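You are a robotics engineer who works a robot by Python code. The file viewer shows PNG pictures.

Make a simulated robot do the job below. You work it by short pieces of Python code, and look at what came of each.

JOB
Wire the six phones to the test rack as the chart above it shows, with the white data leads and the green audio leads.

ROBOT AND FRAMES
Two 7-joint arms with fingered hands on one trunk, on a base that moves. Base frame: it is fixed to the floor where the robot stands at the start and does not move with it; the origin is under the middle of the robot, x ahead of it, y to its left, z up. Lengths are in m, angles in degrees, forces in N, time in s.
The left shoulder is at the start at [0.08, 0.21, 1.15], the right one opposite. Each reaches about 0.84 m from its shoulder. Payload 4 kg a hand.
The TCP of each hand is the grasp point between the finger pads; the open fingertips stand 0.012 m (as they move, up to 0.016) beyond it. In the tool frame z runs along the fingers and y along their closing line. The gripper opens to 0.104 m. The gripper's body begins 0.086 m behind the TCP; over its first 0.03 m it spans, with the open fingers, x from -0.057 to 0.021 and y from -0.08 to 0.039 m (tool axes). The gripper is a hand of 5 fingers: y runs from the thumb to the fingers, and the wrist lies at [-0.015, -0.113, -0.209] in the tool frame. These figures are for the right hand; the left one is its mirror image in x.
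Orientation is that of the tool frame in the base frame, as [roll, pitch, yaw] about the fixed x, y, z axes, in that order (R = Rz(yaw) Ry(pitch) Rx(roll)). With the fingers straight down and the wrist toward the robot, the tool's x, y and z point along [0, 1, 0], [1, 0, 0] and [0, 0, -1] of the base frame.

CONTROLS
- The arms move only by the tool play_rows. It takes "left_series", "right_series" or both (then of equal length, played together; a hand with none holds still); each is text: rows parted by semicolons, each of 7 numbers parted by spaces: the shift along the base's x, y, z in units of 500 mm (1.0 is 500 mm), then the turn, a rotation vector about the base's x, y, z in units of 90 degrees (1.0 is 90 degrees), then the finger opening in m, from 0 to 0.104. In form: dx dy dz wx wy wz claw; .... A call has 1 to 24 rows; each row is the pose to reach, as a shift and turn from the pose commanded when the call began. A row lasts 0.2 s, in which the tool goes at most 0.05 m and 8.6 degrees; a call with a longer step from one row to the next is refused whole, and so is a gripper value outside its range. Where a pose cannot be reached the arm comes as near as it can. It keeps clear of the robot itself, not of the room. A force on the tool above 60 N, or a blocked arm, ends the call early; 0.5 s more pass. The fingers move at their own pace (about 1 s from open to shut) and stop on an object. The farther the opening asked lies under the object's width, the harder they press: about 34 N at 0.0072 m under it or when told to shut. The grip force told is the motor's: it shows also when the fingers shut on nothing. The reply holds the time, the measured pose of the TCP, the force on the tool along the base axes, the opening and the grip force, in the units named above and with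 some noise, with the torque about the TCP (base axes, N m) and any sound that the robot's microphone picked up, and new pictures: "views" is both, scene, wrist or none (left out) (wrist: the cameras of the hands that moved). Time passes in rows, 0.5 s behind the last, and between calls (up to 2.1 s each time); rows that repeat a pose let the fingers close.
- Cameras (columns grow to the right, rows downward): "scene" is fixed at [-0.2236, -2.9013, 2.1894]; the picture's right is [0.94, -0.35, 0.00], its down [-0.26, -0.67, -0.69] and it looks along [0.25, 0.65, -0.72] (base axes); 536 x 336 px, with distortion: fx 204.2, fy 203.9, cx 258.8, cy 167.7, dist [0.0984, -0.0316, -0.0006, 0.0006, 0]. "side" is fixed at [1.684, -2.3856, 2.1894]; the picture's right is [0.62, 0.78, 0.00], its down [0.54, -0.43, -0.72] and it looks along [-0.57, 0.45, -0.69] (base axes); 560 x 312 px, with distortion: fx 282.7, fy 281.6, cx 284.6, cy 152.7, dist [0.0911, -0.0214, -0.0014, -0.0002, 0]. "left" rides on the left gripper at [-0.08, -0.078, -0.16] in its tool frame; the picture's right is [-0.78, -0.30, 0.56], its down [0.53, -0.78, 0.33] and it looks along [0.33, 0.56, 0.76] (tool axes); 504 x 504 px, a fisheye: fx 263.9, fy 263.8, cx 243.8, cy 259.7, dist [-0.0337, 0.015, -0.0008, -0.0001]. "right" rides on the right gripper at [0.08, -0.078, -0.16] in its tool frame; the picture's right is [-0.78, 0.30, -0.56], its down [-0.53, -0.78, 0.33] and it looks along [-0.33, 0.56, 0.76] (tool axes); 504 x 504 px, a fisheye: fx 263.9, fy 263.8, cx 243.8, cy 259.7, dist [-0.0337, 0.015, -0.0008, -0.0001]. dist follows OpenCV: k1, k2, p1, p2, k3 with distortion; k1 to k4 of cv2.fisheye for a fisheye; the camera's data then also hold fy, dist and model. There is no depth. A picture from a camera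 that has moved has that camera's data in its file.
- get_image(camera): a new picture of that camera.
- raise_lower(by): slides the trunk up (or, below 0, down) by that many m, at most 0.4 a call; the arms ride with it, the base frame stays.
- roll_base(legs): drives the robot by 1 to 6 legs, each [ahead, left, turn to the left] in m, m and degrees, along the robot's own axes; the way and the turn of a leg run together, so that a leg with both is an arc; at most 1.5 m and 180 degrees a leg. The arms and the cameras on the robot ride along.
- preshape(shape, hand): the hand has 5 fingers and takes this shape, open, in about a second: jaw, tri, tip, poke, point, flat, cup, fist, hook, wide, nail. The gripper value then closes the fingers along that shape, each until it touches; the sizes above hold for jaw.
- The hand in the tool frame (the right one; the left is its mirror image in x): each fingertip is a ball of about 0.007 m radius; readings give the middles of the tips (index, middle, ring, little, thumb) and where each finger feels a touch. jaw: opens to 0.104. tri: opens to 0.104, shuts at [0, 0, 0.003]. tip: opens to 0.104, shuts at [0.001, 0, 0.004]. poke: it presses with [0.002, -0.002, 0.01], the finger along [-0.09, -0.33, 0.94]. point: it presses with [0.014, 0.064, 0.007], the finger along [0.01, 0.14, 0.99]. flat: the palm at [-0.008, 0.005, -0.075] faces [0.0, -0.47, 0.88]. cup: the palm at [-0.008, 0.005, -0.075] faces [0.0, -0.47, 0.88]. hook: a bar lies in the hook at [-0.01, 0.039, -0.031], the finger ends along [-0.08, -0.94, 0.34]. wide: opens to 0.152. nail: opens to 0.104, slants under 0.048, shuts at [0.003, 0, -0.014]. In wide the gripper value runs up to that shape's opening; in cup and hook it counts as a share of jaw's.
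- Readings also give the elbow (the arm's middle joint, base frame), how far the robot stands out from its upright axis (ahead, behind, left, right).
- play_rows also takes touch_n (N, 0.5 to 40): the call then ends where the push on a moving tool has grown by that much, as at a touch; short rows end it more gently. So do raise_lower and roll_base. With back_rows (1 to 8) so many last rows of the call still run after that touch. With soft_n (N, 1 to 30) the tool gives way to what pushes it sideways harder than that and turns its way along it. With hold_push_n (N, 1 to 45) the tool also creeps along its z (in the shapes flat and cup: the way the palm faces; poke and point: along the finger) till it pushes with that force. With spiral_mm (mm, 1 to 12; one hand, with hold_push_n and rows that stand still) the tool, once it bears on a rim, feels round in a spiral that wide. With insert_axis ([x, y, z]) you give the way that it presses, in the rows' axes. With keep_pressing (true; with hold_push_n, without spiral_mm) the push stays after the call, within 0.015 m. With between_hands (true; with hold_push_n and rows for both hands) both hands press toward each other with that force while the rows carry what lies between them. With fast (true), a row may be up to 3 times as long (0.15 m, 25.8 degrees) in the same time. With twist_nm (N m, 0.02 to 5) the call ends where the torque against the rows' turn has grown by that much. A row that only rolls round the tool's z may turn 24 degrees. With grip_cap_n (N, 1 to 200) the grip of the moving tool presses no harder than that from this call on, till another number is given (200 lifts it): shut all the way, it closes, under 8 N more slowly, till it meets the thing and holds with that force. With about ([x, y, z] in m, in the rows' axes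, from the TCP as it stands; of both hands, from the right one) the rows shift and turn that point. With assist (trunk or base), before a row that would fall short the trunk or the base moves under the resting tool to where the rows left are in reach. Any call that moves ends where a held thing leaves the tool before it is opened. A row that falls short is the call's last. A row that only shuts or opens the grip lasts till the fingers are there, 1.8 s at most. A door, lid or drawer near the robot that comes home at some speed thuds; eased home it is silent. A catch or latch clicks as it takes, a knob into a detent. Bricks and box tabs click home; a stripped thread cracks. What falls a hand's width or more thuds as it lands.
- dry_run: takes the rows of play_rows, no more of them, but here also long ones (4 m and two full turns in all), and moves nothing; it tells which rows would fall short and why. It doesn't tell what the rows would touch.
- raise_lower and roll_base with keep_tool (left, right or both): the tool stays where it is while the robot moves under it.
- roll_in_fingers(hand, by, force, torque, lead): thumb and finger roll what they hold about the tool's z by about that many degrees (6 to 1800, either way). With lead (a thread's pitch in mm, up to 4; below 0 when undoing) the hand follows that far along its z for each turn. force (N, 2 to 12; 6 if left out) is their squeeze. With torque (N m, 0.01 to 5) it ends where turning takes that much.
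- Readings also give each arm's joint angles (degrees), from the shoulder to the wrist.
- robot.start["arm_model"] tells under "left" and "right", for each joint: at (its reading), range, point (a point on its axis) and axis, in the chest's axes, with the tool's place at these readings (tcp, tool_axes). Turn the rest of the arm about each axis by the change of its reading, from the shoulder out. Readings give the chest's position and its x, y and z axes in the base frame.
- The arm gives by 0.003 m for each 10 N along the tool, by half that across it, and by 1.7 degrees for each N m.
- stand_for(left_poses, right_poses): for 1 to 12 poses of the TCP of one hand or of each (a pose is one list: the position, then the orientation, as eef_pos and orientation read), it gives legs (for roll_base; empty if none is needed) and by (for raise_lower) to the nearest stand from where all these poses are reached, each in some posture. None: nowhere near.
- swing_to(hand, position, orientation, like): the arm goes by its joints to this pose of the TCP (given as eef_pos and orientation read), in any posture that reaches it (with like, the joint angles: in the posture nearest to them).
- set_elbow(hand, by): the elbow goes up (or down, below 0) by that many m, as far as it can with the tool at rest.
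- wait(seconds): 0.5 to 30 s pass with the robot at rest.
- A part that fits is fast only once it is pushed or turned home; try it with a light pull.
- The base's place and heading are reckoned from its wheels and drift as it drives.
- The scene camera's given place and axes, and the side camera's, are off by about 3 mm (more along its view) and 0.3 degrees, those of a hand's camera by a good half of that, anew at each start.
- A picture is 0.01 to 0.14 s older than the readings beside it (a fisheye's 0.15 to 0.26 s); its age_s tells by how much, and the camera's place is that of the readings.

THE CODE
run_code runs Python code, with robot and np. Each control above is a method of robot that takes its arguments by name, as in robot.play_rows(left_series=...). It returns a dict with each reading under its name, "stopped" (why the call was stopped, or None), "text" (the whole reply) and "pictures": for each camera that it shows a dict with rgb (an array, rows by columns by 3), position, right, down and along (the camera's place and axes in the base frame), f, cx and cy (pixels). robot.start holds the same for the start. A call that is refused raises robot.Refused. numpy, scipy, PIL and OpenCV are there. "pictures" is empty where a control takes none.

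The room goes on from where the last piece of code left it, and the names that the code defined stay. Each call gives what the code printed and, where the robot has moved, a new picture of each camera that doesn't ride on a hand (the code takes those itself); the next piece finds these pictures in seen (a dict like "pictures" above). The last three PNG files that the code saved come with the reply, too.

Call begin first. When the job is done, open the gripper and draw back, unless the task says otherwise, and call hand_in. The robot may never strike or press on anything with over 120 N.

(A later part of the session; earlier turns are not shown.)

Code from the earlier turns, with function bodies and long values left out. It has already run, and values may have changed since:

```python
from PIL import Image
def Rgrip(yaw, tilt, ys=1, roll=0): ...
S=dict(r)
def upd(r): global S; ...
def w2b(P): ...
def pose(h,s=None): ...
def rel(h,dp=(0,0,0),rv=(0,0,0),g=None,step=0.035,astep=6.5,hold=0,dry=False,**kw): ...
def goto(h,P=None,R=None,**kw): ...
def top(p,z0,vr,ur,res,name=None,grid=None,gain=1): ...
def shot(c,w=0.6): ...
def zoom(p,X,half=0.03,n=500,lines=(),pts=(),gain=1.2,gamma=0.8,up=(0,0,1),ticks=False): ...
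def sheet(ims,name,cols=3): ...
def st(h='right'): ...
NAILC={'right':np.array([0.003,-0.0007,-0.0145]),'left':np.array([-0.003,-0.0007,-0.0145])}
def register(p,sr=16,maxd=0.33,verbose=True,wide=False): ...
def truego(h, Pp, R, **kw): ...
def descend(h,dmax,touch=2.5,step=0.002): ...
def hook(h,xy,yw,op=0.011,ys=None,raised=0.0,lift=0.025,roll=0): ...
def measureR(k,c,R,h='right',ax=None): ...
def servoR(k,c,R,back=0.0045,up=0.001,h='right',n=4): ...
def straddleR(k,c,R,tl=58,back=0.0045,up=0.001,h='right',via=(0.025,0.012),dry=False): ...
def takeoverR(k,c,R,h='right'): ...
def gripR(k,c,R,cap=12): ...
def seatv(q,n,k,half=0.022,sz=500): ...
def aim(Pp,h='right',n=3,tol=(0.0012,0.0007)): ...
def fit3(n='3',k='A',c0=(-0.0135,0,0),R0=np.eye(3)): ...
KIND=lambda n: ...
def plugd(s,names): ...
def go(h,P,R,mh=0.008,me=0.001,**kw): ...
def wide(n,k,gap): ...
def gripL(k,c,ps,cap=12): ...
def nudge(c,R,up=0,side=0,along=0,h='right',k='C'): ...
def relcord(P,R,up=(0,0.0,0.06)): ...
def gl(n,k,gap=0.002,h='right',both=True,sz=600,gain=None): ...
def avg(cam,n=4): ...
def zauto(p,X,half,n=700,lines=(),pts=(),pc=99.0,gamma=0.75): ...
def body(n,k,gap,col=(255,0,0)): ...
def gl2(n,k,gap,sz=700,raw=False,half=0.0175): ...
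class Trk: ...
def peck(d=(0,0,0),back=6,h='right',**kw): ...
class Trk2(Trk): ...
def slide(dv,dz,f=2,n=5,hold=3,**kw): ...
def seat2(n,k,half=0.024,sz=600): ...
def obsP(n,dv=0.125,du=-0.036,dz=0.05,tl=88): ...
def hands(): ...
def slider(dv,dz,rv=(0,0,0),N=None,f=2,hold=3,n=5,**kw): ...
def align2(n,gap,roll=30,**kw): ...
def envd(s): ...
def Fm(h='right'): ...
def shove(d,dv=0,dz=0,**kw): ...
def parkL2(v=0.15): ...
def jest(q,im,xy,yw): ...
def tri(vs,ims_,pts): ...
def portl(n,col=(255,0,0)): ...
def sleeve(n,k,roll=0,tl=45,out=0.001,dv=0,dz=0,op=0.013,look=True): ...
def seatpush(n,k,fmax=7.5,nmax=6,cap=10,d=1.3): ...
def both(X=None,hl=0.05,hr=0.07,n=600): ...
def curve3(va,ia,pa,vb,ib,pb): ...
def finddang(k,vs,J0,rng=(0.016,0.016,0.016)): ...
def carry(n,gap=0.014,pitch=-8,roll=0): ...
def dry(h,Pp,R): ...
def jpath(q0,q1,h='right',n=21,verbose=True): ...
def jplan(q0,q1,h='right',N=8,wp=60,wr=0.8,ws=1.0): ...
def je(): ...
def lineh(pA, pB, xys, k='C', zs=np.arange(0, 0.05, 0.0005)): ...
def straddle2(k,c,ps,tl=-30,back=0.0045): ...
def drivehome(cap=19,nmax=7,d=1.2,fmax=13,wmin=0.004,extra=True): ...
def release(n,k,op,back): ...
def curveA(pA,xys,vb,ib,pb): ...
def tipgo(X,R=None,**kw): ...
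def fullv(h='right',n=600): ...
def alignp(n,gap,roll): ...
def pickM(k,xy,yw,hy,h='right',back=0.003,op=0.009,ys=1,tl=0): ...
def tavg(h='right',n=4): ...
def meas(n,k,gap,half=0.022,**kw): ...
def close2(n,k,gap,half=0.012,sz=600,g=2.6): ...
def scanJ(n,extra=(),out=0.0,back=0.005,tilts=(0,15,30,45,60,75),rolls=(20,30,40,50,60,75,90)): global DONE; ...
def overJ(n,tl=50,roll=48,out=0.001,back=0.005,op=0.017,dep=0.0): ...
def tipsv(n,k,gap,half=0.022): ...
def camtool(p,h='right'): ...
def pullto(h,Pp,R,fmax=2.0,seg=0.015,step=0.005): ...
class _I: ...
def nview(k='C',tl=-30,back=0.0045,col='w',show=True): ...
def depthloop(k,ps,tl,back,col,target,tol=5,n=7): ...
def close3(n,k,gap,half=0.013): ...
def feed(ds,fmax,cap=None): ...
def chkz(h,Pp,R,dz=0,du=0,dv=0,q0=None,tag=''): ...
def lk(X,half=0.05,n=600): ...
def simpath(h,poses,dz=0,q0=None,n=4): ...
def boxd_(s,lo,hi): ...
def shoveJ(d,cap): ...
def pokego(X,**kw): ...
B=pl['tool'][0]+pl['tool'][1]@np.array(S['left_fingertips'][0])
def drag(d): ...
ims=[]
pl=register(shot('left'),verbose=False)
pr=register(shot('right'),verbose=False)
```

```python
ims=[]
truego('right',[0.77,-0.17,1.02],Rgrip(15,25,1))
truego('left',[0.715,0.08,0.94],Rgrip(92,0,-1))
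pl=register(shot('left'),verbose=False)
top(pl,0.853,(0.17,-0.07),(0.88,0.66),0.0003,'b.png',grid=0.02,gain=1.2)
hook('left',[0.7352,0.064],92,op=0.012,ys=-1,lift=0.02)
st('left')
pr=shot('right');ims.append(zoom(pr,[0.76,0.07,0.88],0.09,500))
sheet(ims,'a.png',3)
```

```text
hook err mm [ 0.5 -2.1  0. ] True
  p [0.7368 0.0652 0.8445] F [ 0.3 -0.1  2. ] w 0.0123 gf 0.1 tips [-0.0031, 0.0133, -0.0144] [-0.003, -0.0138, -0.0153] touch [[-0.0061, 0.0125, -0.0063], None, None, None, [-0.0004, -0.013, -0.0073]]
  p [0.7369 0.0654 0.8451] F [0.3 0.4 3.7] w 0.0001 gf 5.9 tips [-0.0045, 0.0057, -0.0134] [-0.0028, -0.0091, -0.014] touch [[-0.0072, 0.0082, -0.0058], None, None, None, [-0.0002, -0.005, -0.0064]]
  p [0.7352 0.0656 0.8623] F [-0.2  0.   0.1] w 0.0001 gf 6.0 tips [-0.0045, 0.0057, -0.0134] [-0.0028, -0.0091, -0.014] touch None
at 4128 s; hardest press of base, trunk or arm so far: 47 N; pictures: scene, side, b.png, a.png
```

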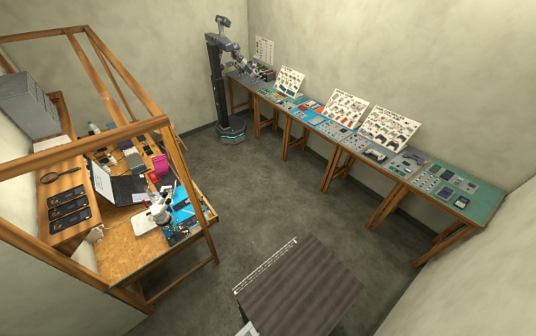

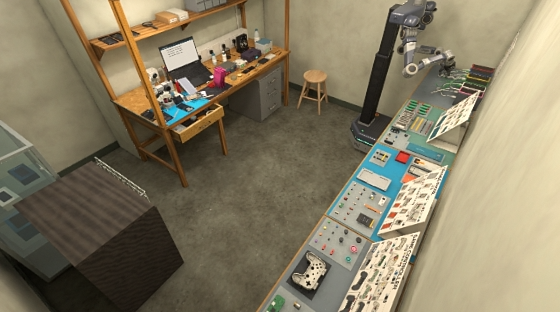

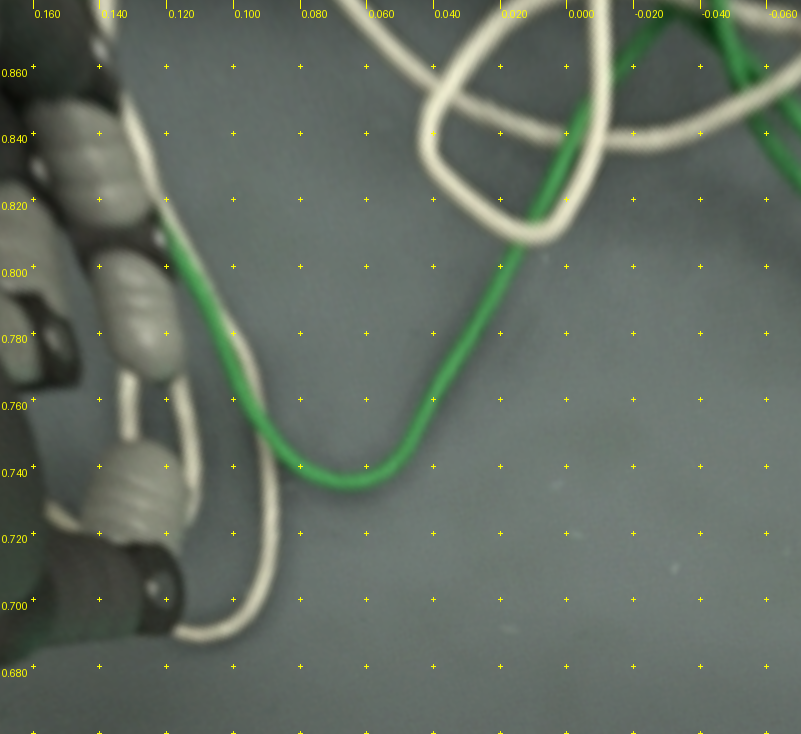

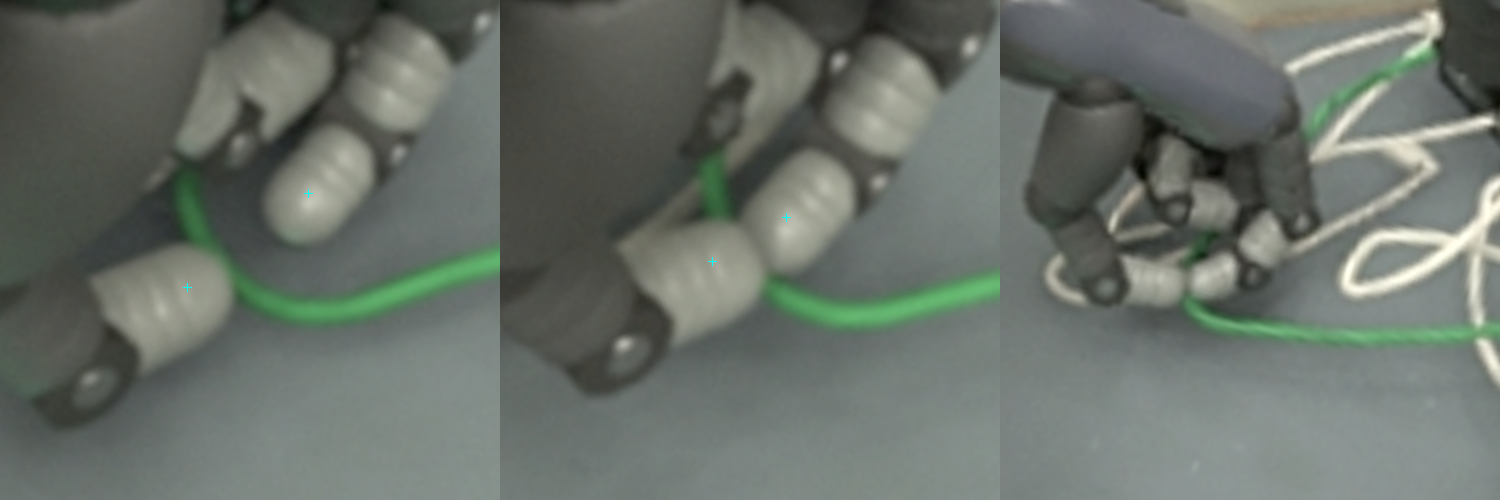

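```python
ims=[]
ok=pullto('left',[0.735,0.0,0.878],Rgrip(110,0,-1),fmax=1.3,seg=0.014)
P,R=pose('left');rel('left',[0,0,-(P[2]-0.849)],step=0.005,hold=2);st('left')
upd(robot.wait(seconds=3))
rel('left',g=0.022,hold=3);rel('left',[0,0,0.07],step=0.012,hold=1)
truego('left',[0.69,0.16,0.95],Rgrip(100,0,-1),g=0.012,hold=1)
pl=register(shot('left'),verbose=False);pr=register(shot('right'),verbose=False)
top(pl,0.853,(0.27,-0.08),(0.92,0.62),0.0004,'a.png',grid=0.02,gain=1.2)
top(pr,0.853,(0.27,-0.08),(0.92,0.62),0.0004,'b.png',grid=0.02,gain=1.2)
```

```text
pull [0.6, 0.3, 0.3, 0.4, 0.8] OK [0.735 0.002 0.861] elb [0.34 0.08 1.03]
  p [0.7322 0.0007 0.8482] F [0.8 0.2 0.3] w 0.0001 gf 5.8 tips [-0.0045, 0.0057, -0.0134] [-0.0028, -0.0091, -0.014] touch None
goto err [-0.0018  0.0029  0.0034]
at 4145 s; hardest press of base, trunk or arm so far: 47 N; pictures: scene, side, a.png, b.png
```

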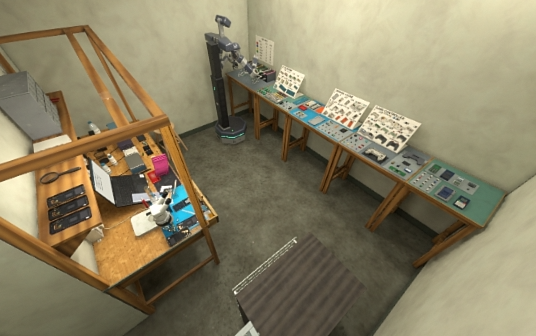

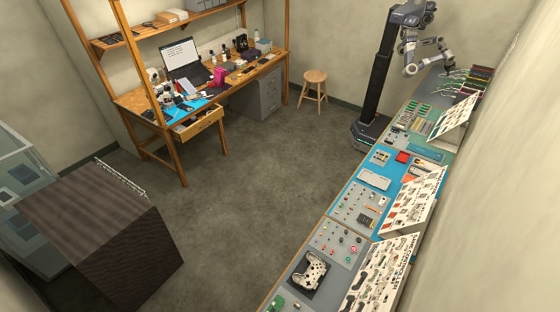

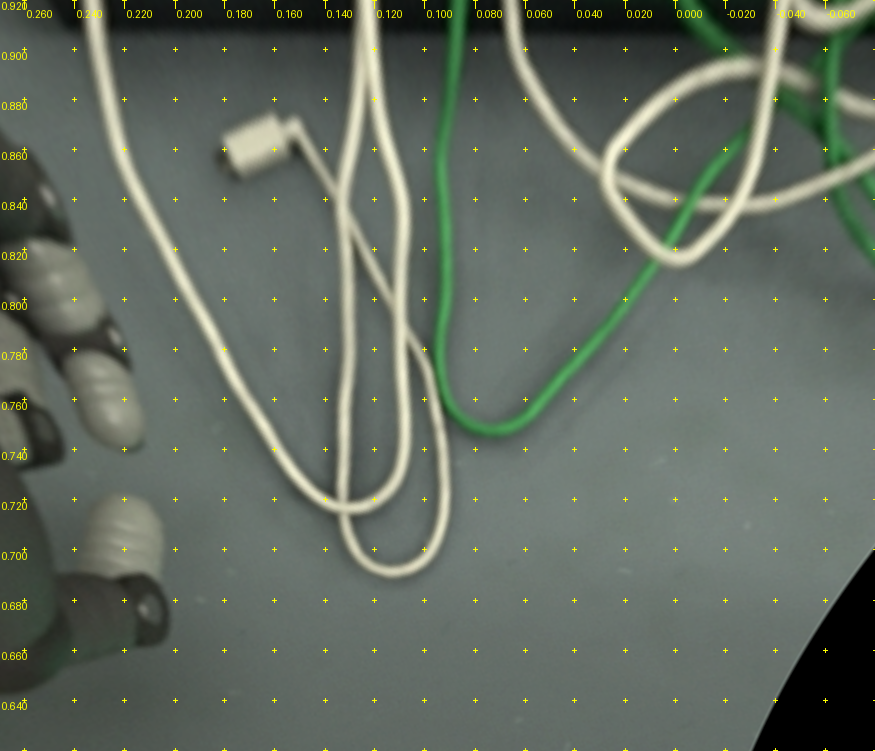

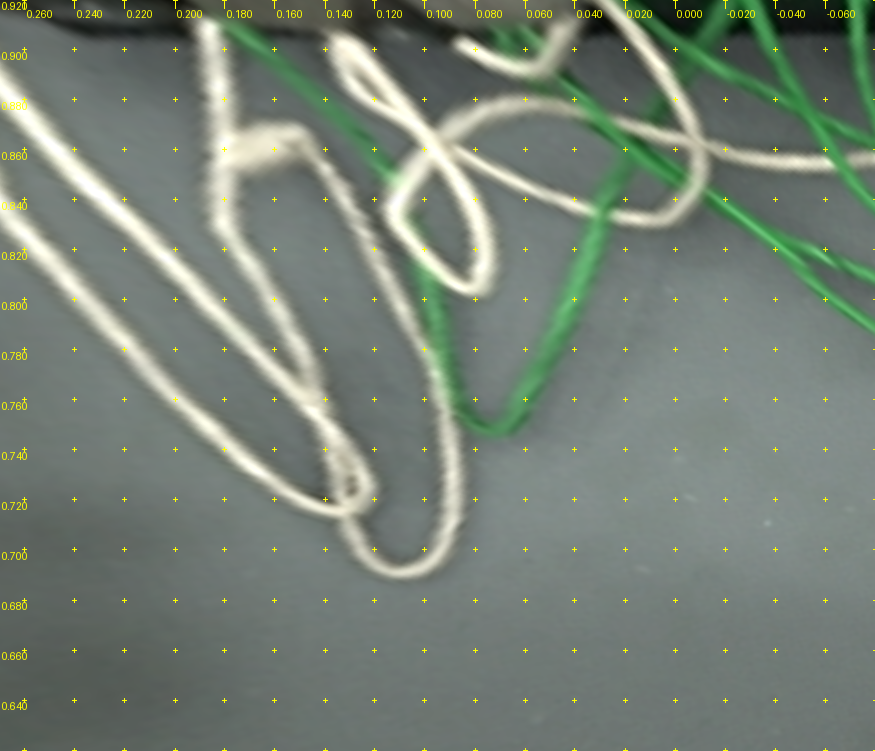

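```python
ims=[]
truego('right',[0.78,-0.20,1.02],Rgrip(15,25,1))
truego('left',[0.70,0.11,0.93],Rgrip(135,0,-1));truego('left',[0.708,0.094,0.91],Rgrip(168,0,-1))
print(S['left_joint angles'],w2b(S['left_elbow']).round(2))
pl=register(shot('left'),verbose=False);print(pl['ok'])
top(pl,0.853,(0.17,0.03),(0.80,0.66),0.0002,'b.png',grid=0.01,gain=1.2)
```

```text
[32.5, -0.3, -53.6, 103.1, -38.2, -106.6, 90.6] [0.39 0.1  1.02]
True
at 4149 s; hardest press of base, trunk or arm so far: 47 N; pictures: scene, side, b.png
```

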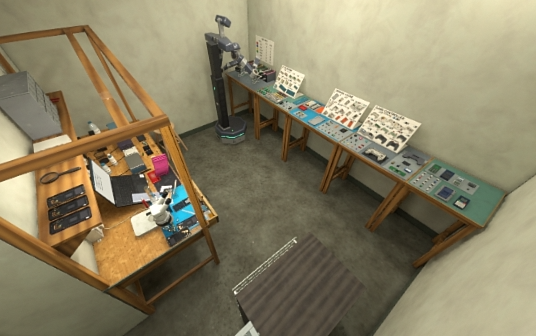

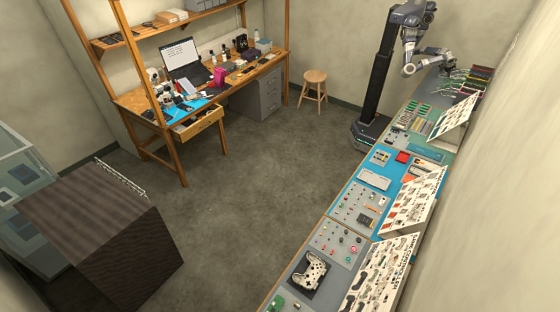

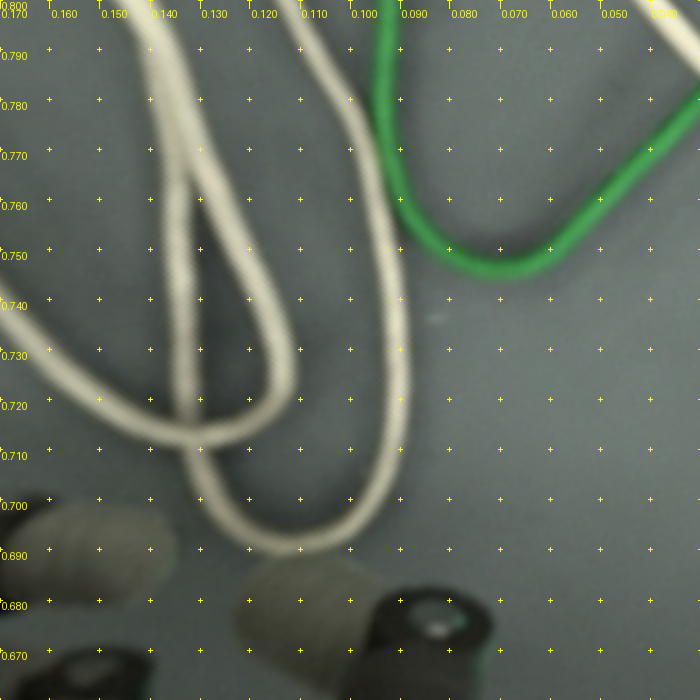

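```python
ims=[]
hook('left',[0.7055,0.0932],172,op=0.011,ys=-1,lift=0.012)
st('left');print(S['left_joint angles'])
sheet(ims,'a.png',2)
```

```text
hook err mm [0.4 0.2 0. ] False
  p [0.7019 0.0922 0.8446] F [-0.4  0.4  2.4] w 0.0113 gf 0.1 tips [-0.0032, 0.011, -0.0142] [-0.0017, -0.013, -0.0149] touch [[-0.0065, 0.0163, -0.0068], None, None, None, None]
  p [0.7015 0.0918 0.8447] F [-0.1 -0.2  3. ] w 0.0002 gf 6.0 tips [-0.0049, 0.0021, -0.014] [-0.0032, -0.01, -0.0153] touch [[-0.0079, 0.0074, -0.0069], None, None, None, [0.0017, -0.0056, -0.007]]
  p [0.7019 0.0914 0.8555] F [ 0.2  0.4 -0.1] w 0.0002 gf 5.9 tips [-0.0049, 0.0021, -0.014] [-0.0032, -0.01, -0.0153] touch None
[31.7, -1.0, -52.4, 95.9, -37.2, -102.4, 98.0]
at 4158 s; hardest press of base, trunk or arm so far: 47 N; pictures: scene, side, a.png
```

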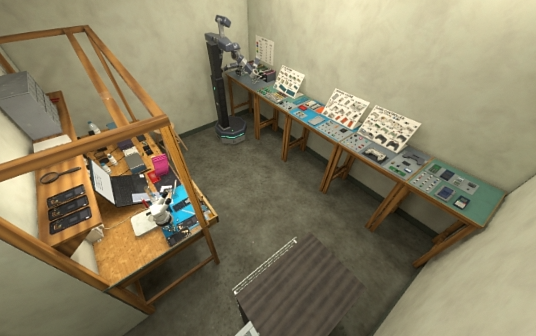

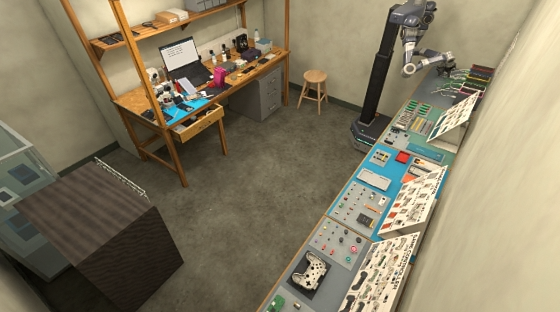

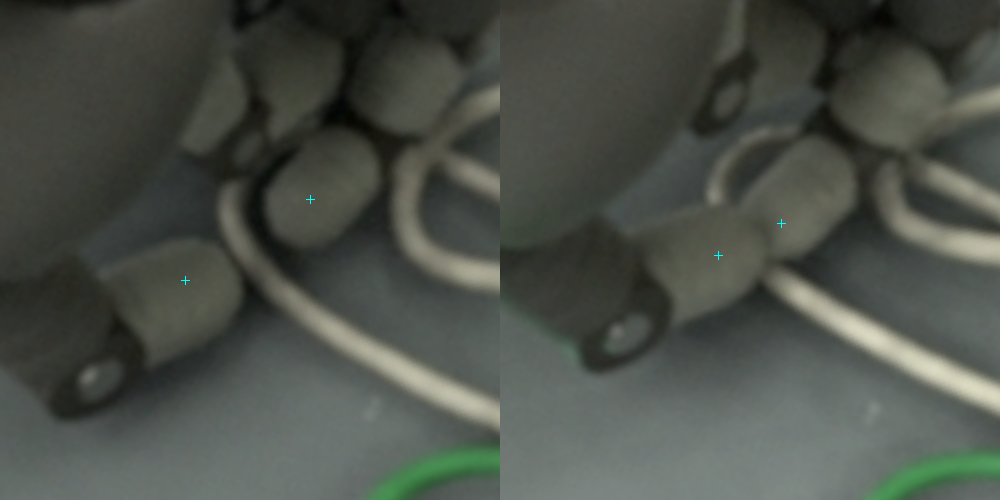

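```python
ims=[]
ok=pullto('left',[0.672,0.10,0.875],Rgrip(135,0,-1),fmax=1.3,seg=0.008)
if ok: ok=pullto('left',[0.664,0.12,0.885],Rgrip(95,0,-1),fmax=1.3,seg=0.006)
pl=register(shot('left'),verbose=False);pr=register(shot('right'),verbose=False)
top(pl,0.853,(0.27,-0.08),(0.92,0.60),0.0004,'a.png',grid=0.02,gain=1.2)
print(S['left_joint angles'])
```

```text
pull [0.4, 0.4, 0.8, 0.4, 0.6] OK [0.668 0.102 0.859] elb [0.28 0.03 1.06]
  pull [0.5, 0.6, 1.0, 0.4] OK [0.664 0.124 0.868] elb [0.25 0.08 1.07]
[4.8, -29.7, 7.5, 117.7, 7.5, -51.4, -6.6]
at 4170 s; hardest press of base, trunk or arm so far: 47 N; pictures: scene, side, a.png
```

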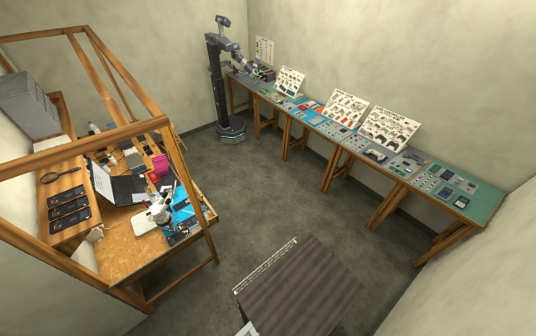

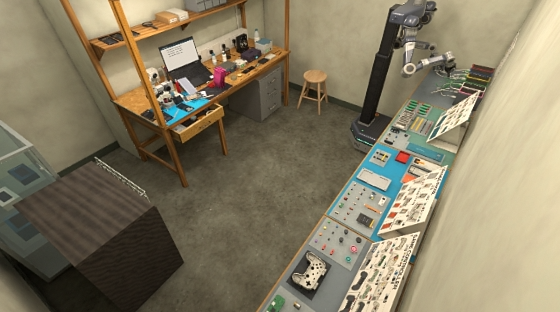

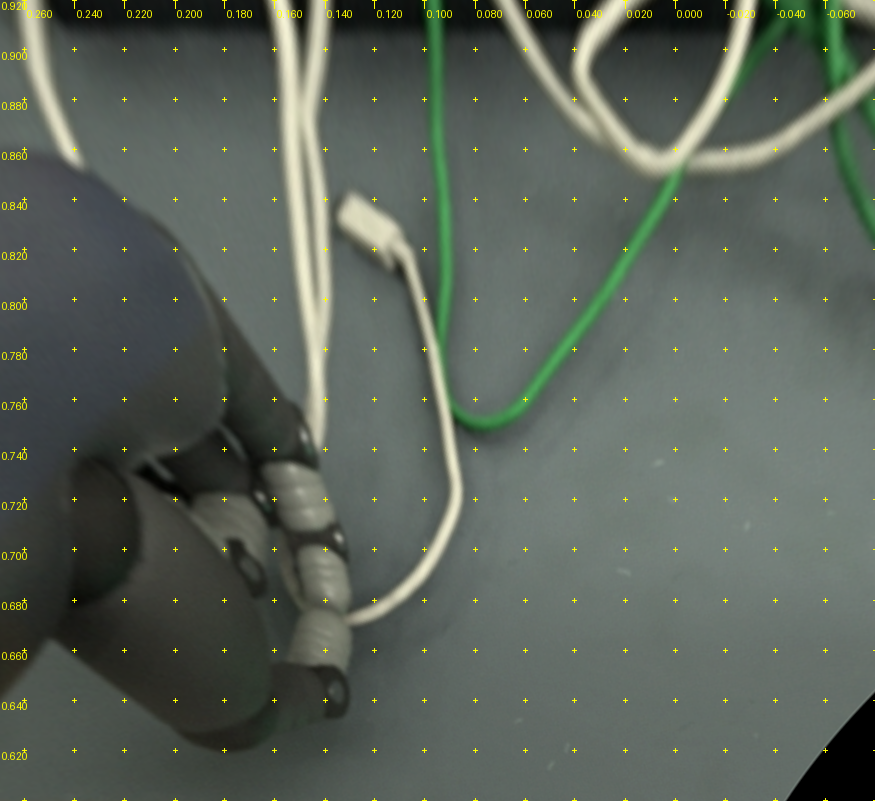

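```python
ims=[]
ok=pullto('left',[0.678,0.14,0.905],Rgrip(70,0,-1),fmax=1.5,seg=0.008)
if ok: ok=pullto('left',[0.682,0.155,0.91],Rgrip(45,0,-1),fmax=1.5,seg=0.005)
pl=register(shot('left'),verbose=False);pr=register(shot('right'),verbose=False)
top(pl,0.853,(0.27,-0.08),(0.92,0.58),0.0004,'a.png',grid=0.02,gain=1.2)
Image.fromarray(pr['rgb']).resize((900,900),Image.LANCZOS).save('b.png')
print(S['left_joint angles'])
```

```text
pull [0.5, 0.4, 0.3, 0.2] OK [0.678 0.138 0.89 ] elb [0.29 0.09 1.05]
  pull [0.3, 0.7, 0.5, 0.3] OK [0.683 0.156 0.895] elb [0.38 0.08 1.02]
[-6.8, -4.6, 44.1, 105.8, 39.6, -94.4, -75.1]
at 4179 s; hardest press of base, trunk or arm so far: 47 N; pictures: scene, side, a.png, b.png
```

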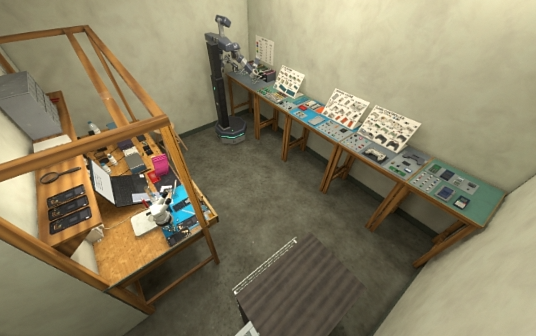

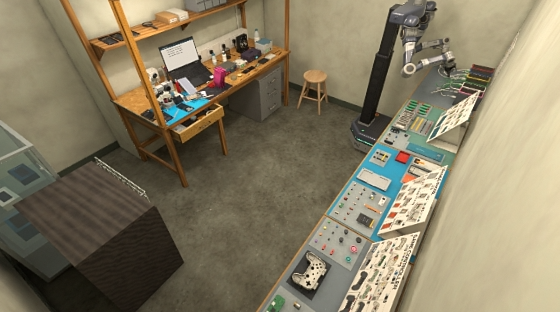

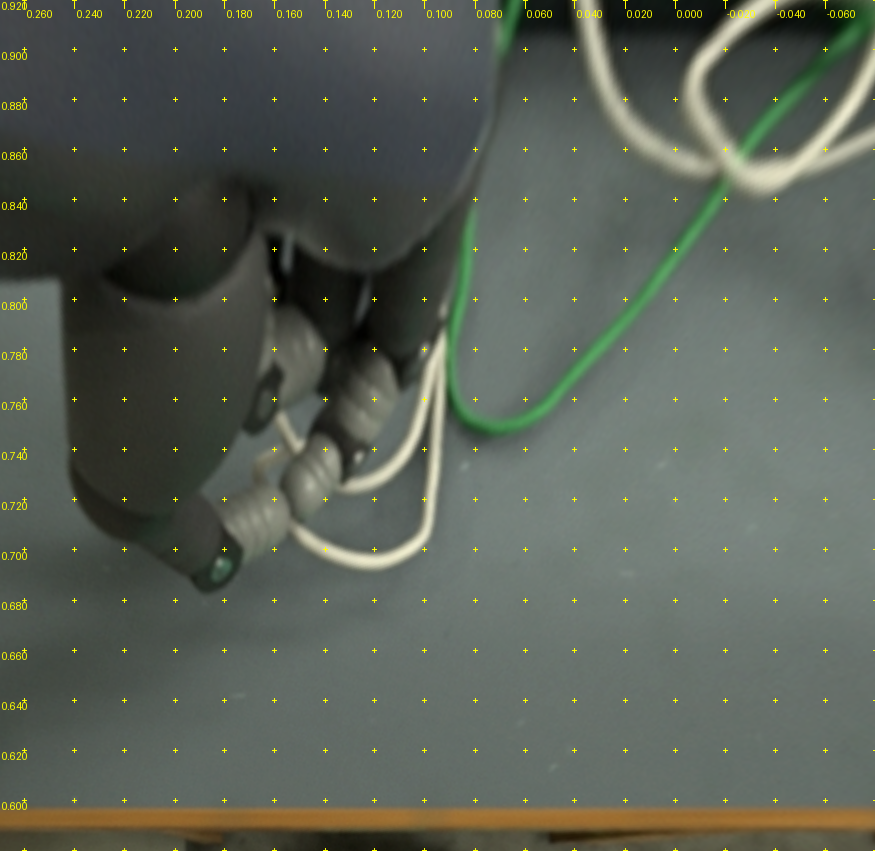

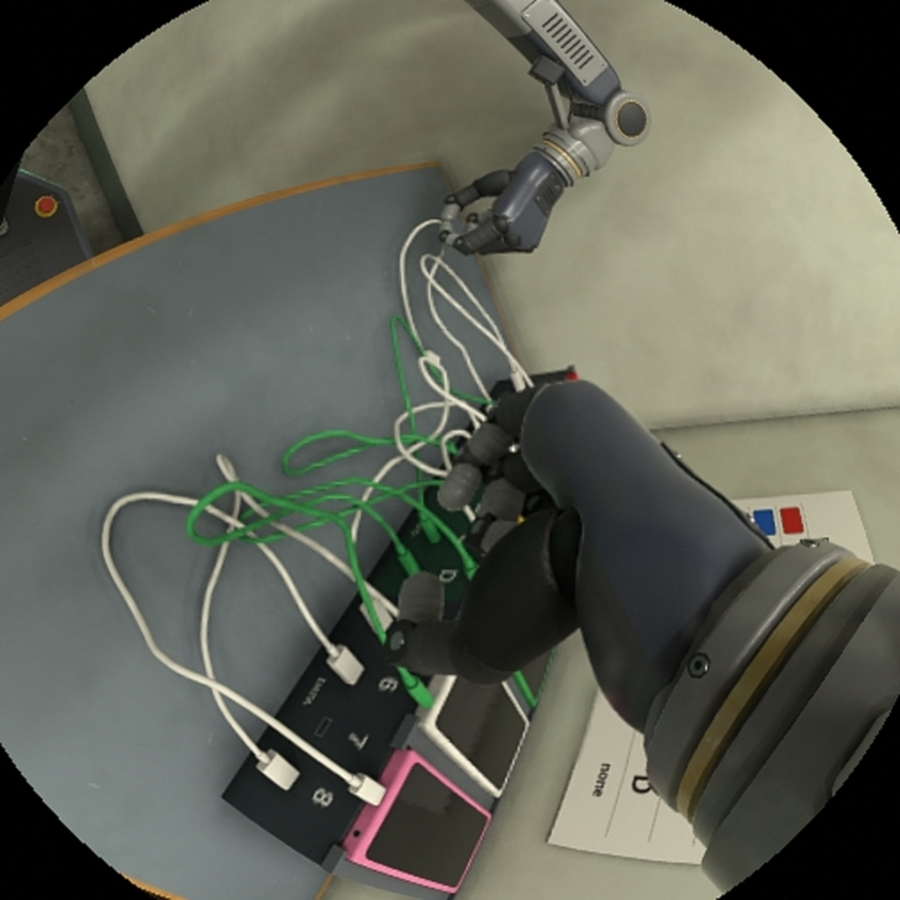

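```python
ims=[]
ok=pullto('left',[0.672,0.135,0.875],Rgrip(80,0,-1),fmax=1.5,seg=0.01)
ok=pullto('left',[0.650,0.125,0.866],Rgrip(100,0,-1),fmax=1.4,seg=0.005)
P,R=pose('left');rel('left',[0,0,-(P[2]-0.8475)],step=0.004,hold=2);st('left')
upd(robot.wait(seconds=4))
rel('left',g=0.02,hold=3);rel('left',[0,0,0.06],step=0.012,hold=1)
truego('left',[0.68,0.16,0.94],Rgrip(110,0,-1),g=0.012,hold=1)
pl=register(shot('left'),verbose=False)
top(pl,0.853,(0.27,-0.04),(0.92,0.60),0.0004,'a.png',grid=0.02,gain=1.2)
print(S['left_joint angles'])
```

```text
pull [0.5, 0.5, 0.4, 0.4, 0.1] OK [0.671 0.136 0.86 ] elb [0.27 0.09 1.06]
  pull [0.3, 0.4, 0.9, 3.2] STOP [0.659 0.129 0.855] elb [0.25 0.07 1.07]
  p [0.6573 0.1289 0.8479] F [ 3.8 -0.2  0.2] w 0.0002 gf 6.1 tips [-0.0053, 0.0036, -0.0128] [-0.0027, -0.0083, -0.0149] touch None
[10.7, -22.2, 5.8, 124.8, -1.5, -65.8, 5.8]
at 4198 s; hardest press of base, trunk or arm so far: 47 N; pictures: scene, side, a.png
```

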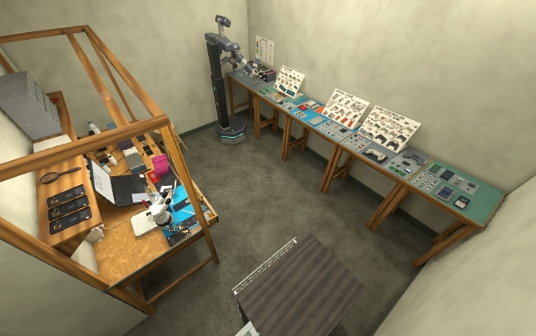

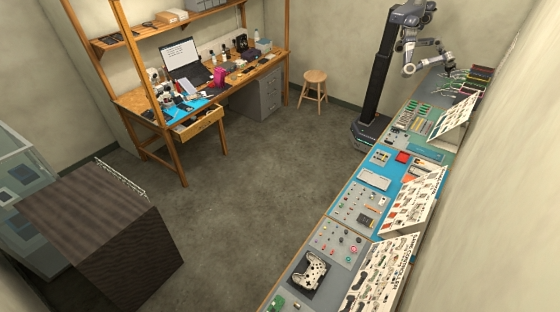

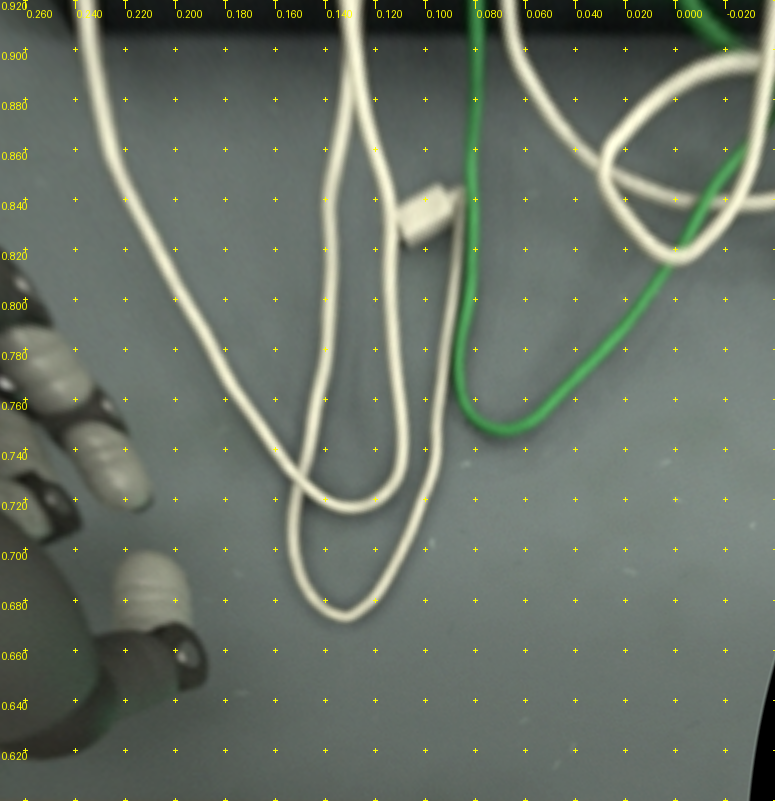

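```python
ims=[]
truego('left',[0.70,0.115,0.92],Rgrip(140,0,-1));truego('left',[0.703,0.106,0.905],Rgrip(168,0,-1))
pl=register(shot('left'),verbose=False);print(pl['ok'])
top(pl,0.853,(0.17,0.03),(0.80,0.66),0.0002,'b.png',grid=0.01,gain=1.2)
hook('left',[0.703,0.1055],170,op=0.011,ys=-1,lift=0.012)
st('left');print(S['left_joint angles'])
sheet(ims,'a.png',2)
```

```text
True
  hook err mm [-2.  -0.4  0. ] True
  p [0.6998 0.1045 0.8443] F [-0.5  0.7  2.6] w 0.0113 gf 0.1 tips [-0.0029, 0.0134, -0.014] [-0.0017, -0.0137, -0.015] touch [[-0.0061, 0.0119, -0.0062], None, None, None, None]
  p [0.7005 0.1044 0.8437] F [0.5 0.8 3.1] w 0.0 gf 5.9 tips [-0.004, 0.0054, -0.0129] [-0.0031, -0.0088, -0.0142] touch [[-0.0064, 0.0086, -0.0062], None, None, None, None]
  p [0.7007 0.1031 0.8548] F [-0.   0.1  0.3] w 0.0 gf 6.5 tips [-0.004, 0.0054, -0.0129] [-0.0031, -0.0088, -0.0142] touch None
[9.4, -2.9, -27.8, 97.3, -38.7, -99.2, 95.0]
at 4210 s; hardest press of base, trunk or arm so far: 47 N; pictures: scene, side, b.png, a.png
```

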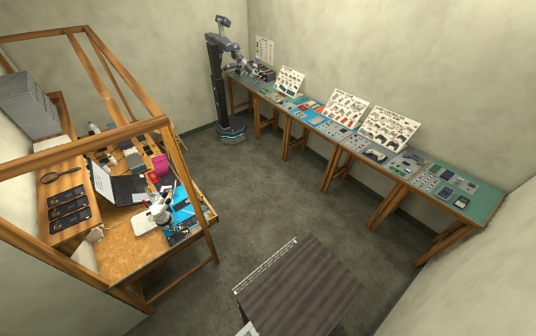

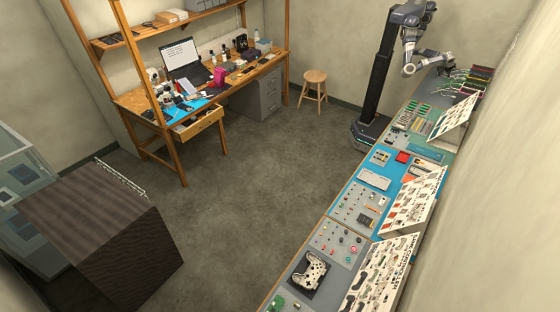

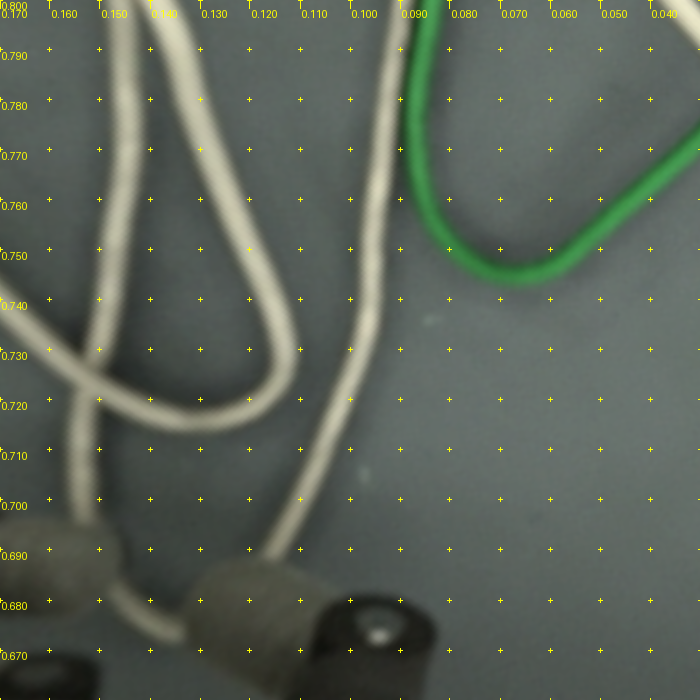

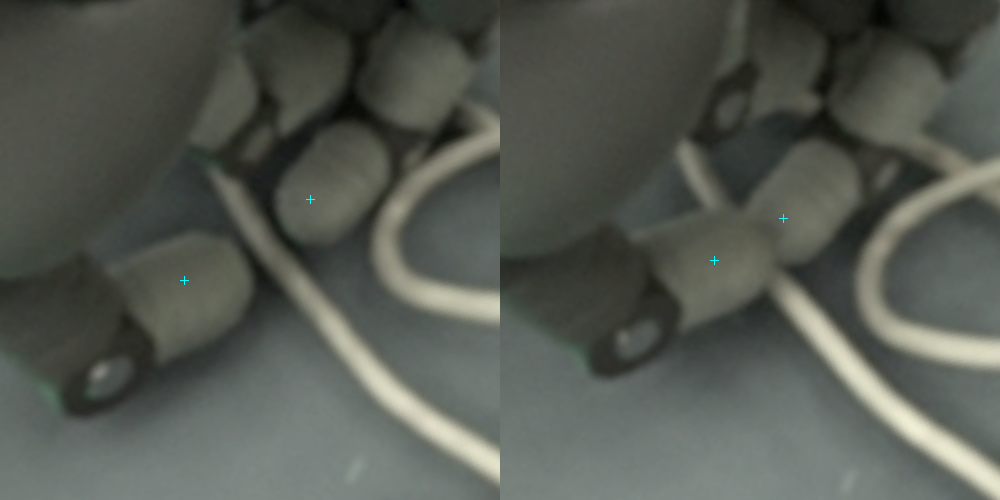

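```python
ims=[]
ok=pullto('left',[0.665,0.105,0.87],Rgrip(140,0,-1),fmax=1.3,seg=0.012)
if ok: ok=pullto('left',[0.636,0.11,0.868],Rgrip(105,0,-1),fmax=1.2,seg=0.006)
pl=register(shot('left'),verbose=False)
top(pl,0.853,(0.27,-0.04),(0.92,0.58),0.0004,'a.png',grid=0.02,gain=1.2)
print(S['left_joint angles']);st('left')
```

```text
pull [0.3, 0.7, 0.4, 0.6] OK [0.663 0.105 0.858] elb [0.28 0.09 1.05]
  pull [0.7, 1.0, 0.6, 0.3, 0.9] OK [0.635 0.111 0.852] elb [0.22 0.12 1.09]
[-9.6, -37.4, 6.6, 117.4, -12.4, -46.2, 27.8]
  p [0.6348 0.1109 0.852 ] F [ 0.5 -0.3  0.2] w 0.0 gf 6.2 tips [-0.004, 0.0054, -0.0129] [-0.0031, -0.0088, -0.0142] touch None
at 4220 s; hardest press of base, trunk or arm so far: 47 N; pictures: scene, side, a.png
```

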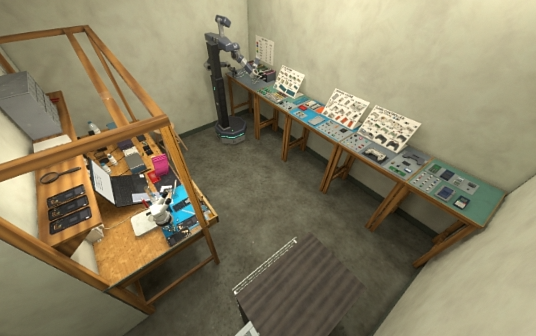

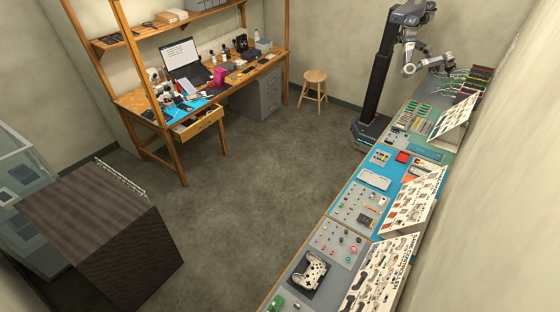

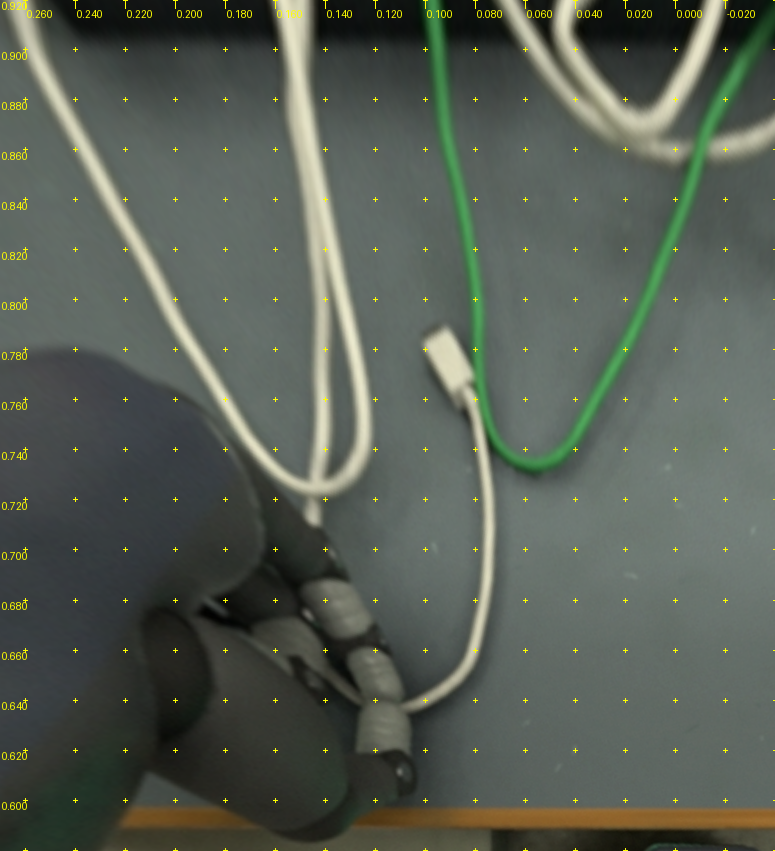

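```python
ims=[]
ok=pullto('left',[0.646,0.18,0.868],Rgrip(90,0,-1),fmax=1.3,seg=0.012)
P,R=pose('left');rel('left',[0,0,-(P[2]-0.8475)],step=0.004,hold=2);st('left')
if np.linalg.norm(Fm('left'))<2: upd(robot.wait(seconds=3))
rel('left',g=0.02,hold=3);rel('left',[0,0,0.06],step=0.012,hold=1)
truego('left',[0.67,0.17,0.94],Rgrip(110,0,-1),g=0.012,hold=1)
pl=register(shot('left'),verbose=False)
top(pl,0.853,(0.27,-0.04),(0.92,0.58),0.0004,'a.png',grid=0.02,gain=1.2)
print(S['left_joint angles'],w2b(S['left_elbow']).round(2))
```

```text
pull [0.6, 0.1, 0.9, 0.3, 0.4, 0.5] OK [0.646 0.184 0.851] elb [0.24 0.2  1.11]
  p [0.6443 0.1838 0.848 ] F [ 0.2  0.2 -0. ] w 0.0 gf 5.6 tips [-0.004, 0.0054, -0.0129] [-0.0031, -0.0088, -0.0142] touch None
  elbow -> [0.24 0.13 1.08]
[-7.6, -26.6, 21.8, 126.1, 2.2, -64.7, 12.4] [0.26 0.1  1.06]
at 4238 s; hardest press of base, trunk or arm so far: 47 N; pictures: scene, side, a.png
```

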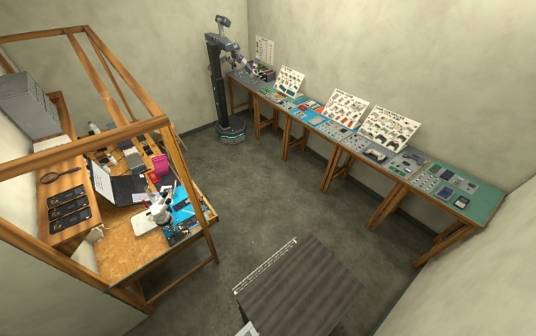

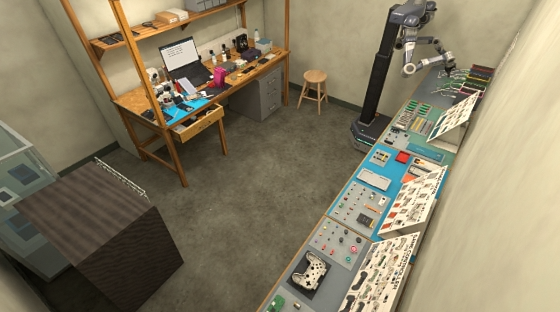

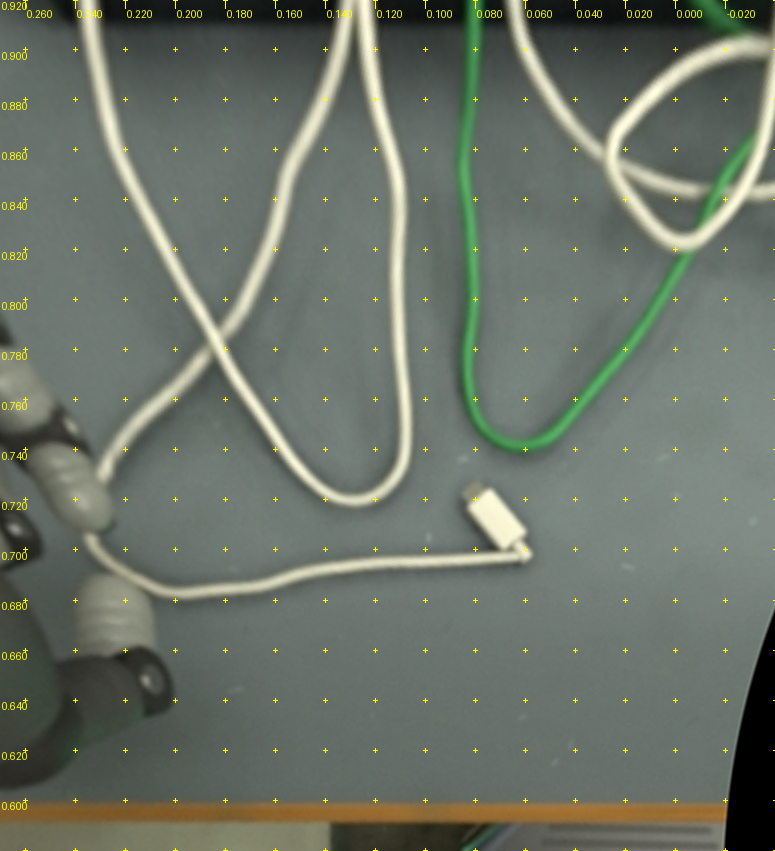

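```python
ims=[]
hook('left',[0.6878,0.159],106,op=0.012,ys=-1,lift=0.025)
st('left');print(S['left_joint angles'],w2b(S['left_elbow']).round(2))
pl=lk([0.705,0.075,0.856],0.05,500)
sheet(ims,'a.png',3)
```

```text
hook err mm [-0.1  1.5  0. ] True
  p [0.686  0.1593 0.8431] F [-0.1 -0.8  2.2] w 0.0124 gf 0.0 tips [-0.0027, 0.0131, -0.0148] [-0.0027, -0.0143, -0.0147] touch [[-0.0063, 0.0149, -0.0066], None, None, None, None]
  p [0.6854 0.1597 0.8447] F [0.8 0.4 3.6] w 0.0001 gf 6.0 tips [-0.0036, 0.0043, -0.0123] [-0.0028, -0.0079, -0.0151] touch [[-0.0074, 0.008, -0.0055], None, None, None, None]
  p [0.6852 0.1604 0.8691] F [-0.7  0.   0.1] w 0.0001 gf 6.2 tips [-0.0036, 0.0043, -0.0123] [-0.0029, -0.0094, -0.0154] touch None
[-8.9, -25.5, 19.4, 114.6, 2.1, -53.6, 10.8] [0.27 0.11 1.05]
at 4248 s; hardest press of base, trunk or arm so far: 47 N; pictures: scene, side, a.png
```

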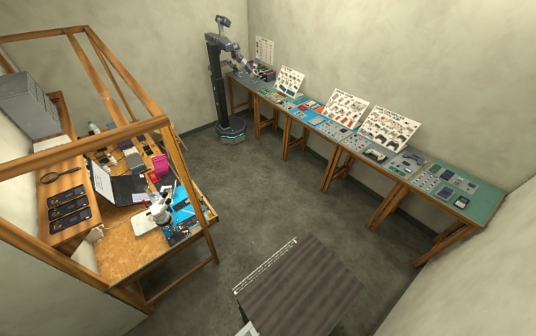

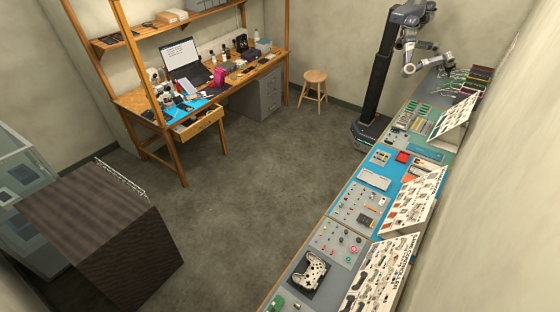

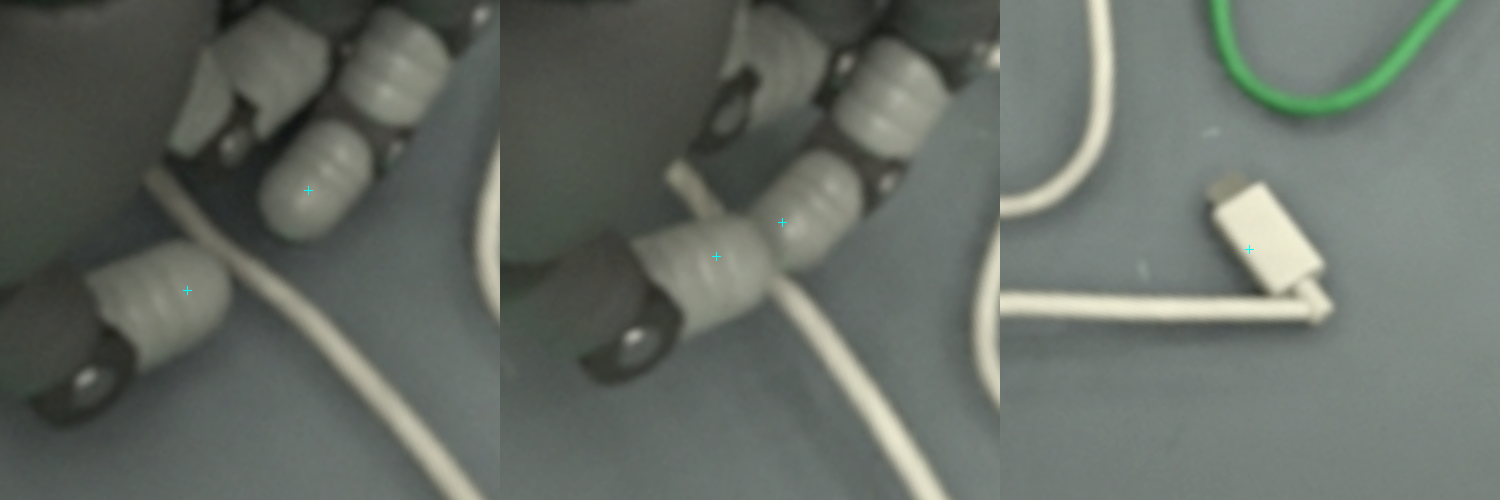

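```python
ims=[]
Rh=Rgrip(106,0,-1)
pullto('left',[0.68,0.16,0.91],Rh,seg=0.02);lk([0.70,0.08,0.856],0.05,500)
pullto('left',[0.675,0.158,0.928],Rh,seg=0.02);lk([0.70,0.08,0.856],0.05,500)
sheet(ims,'a.png',3)
```

```text
pull [0.3, 0.3] OK [0.681 0.163 0.897] elb [0.27 0.11 1.05]
  pull [0.2] OK [0.674 0.159 0.909] elb [0.27 0.11 1.06]
at 4253 s; hardest press of base, trunk or arm so far: 47 N; pictures: scene, side, a.png
```

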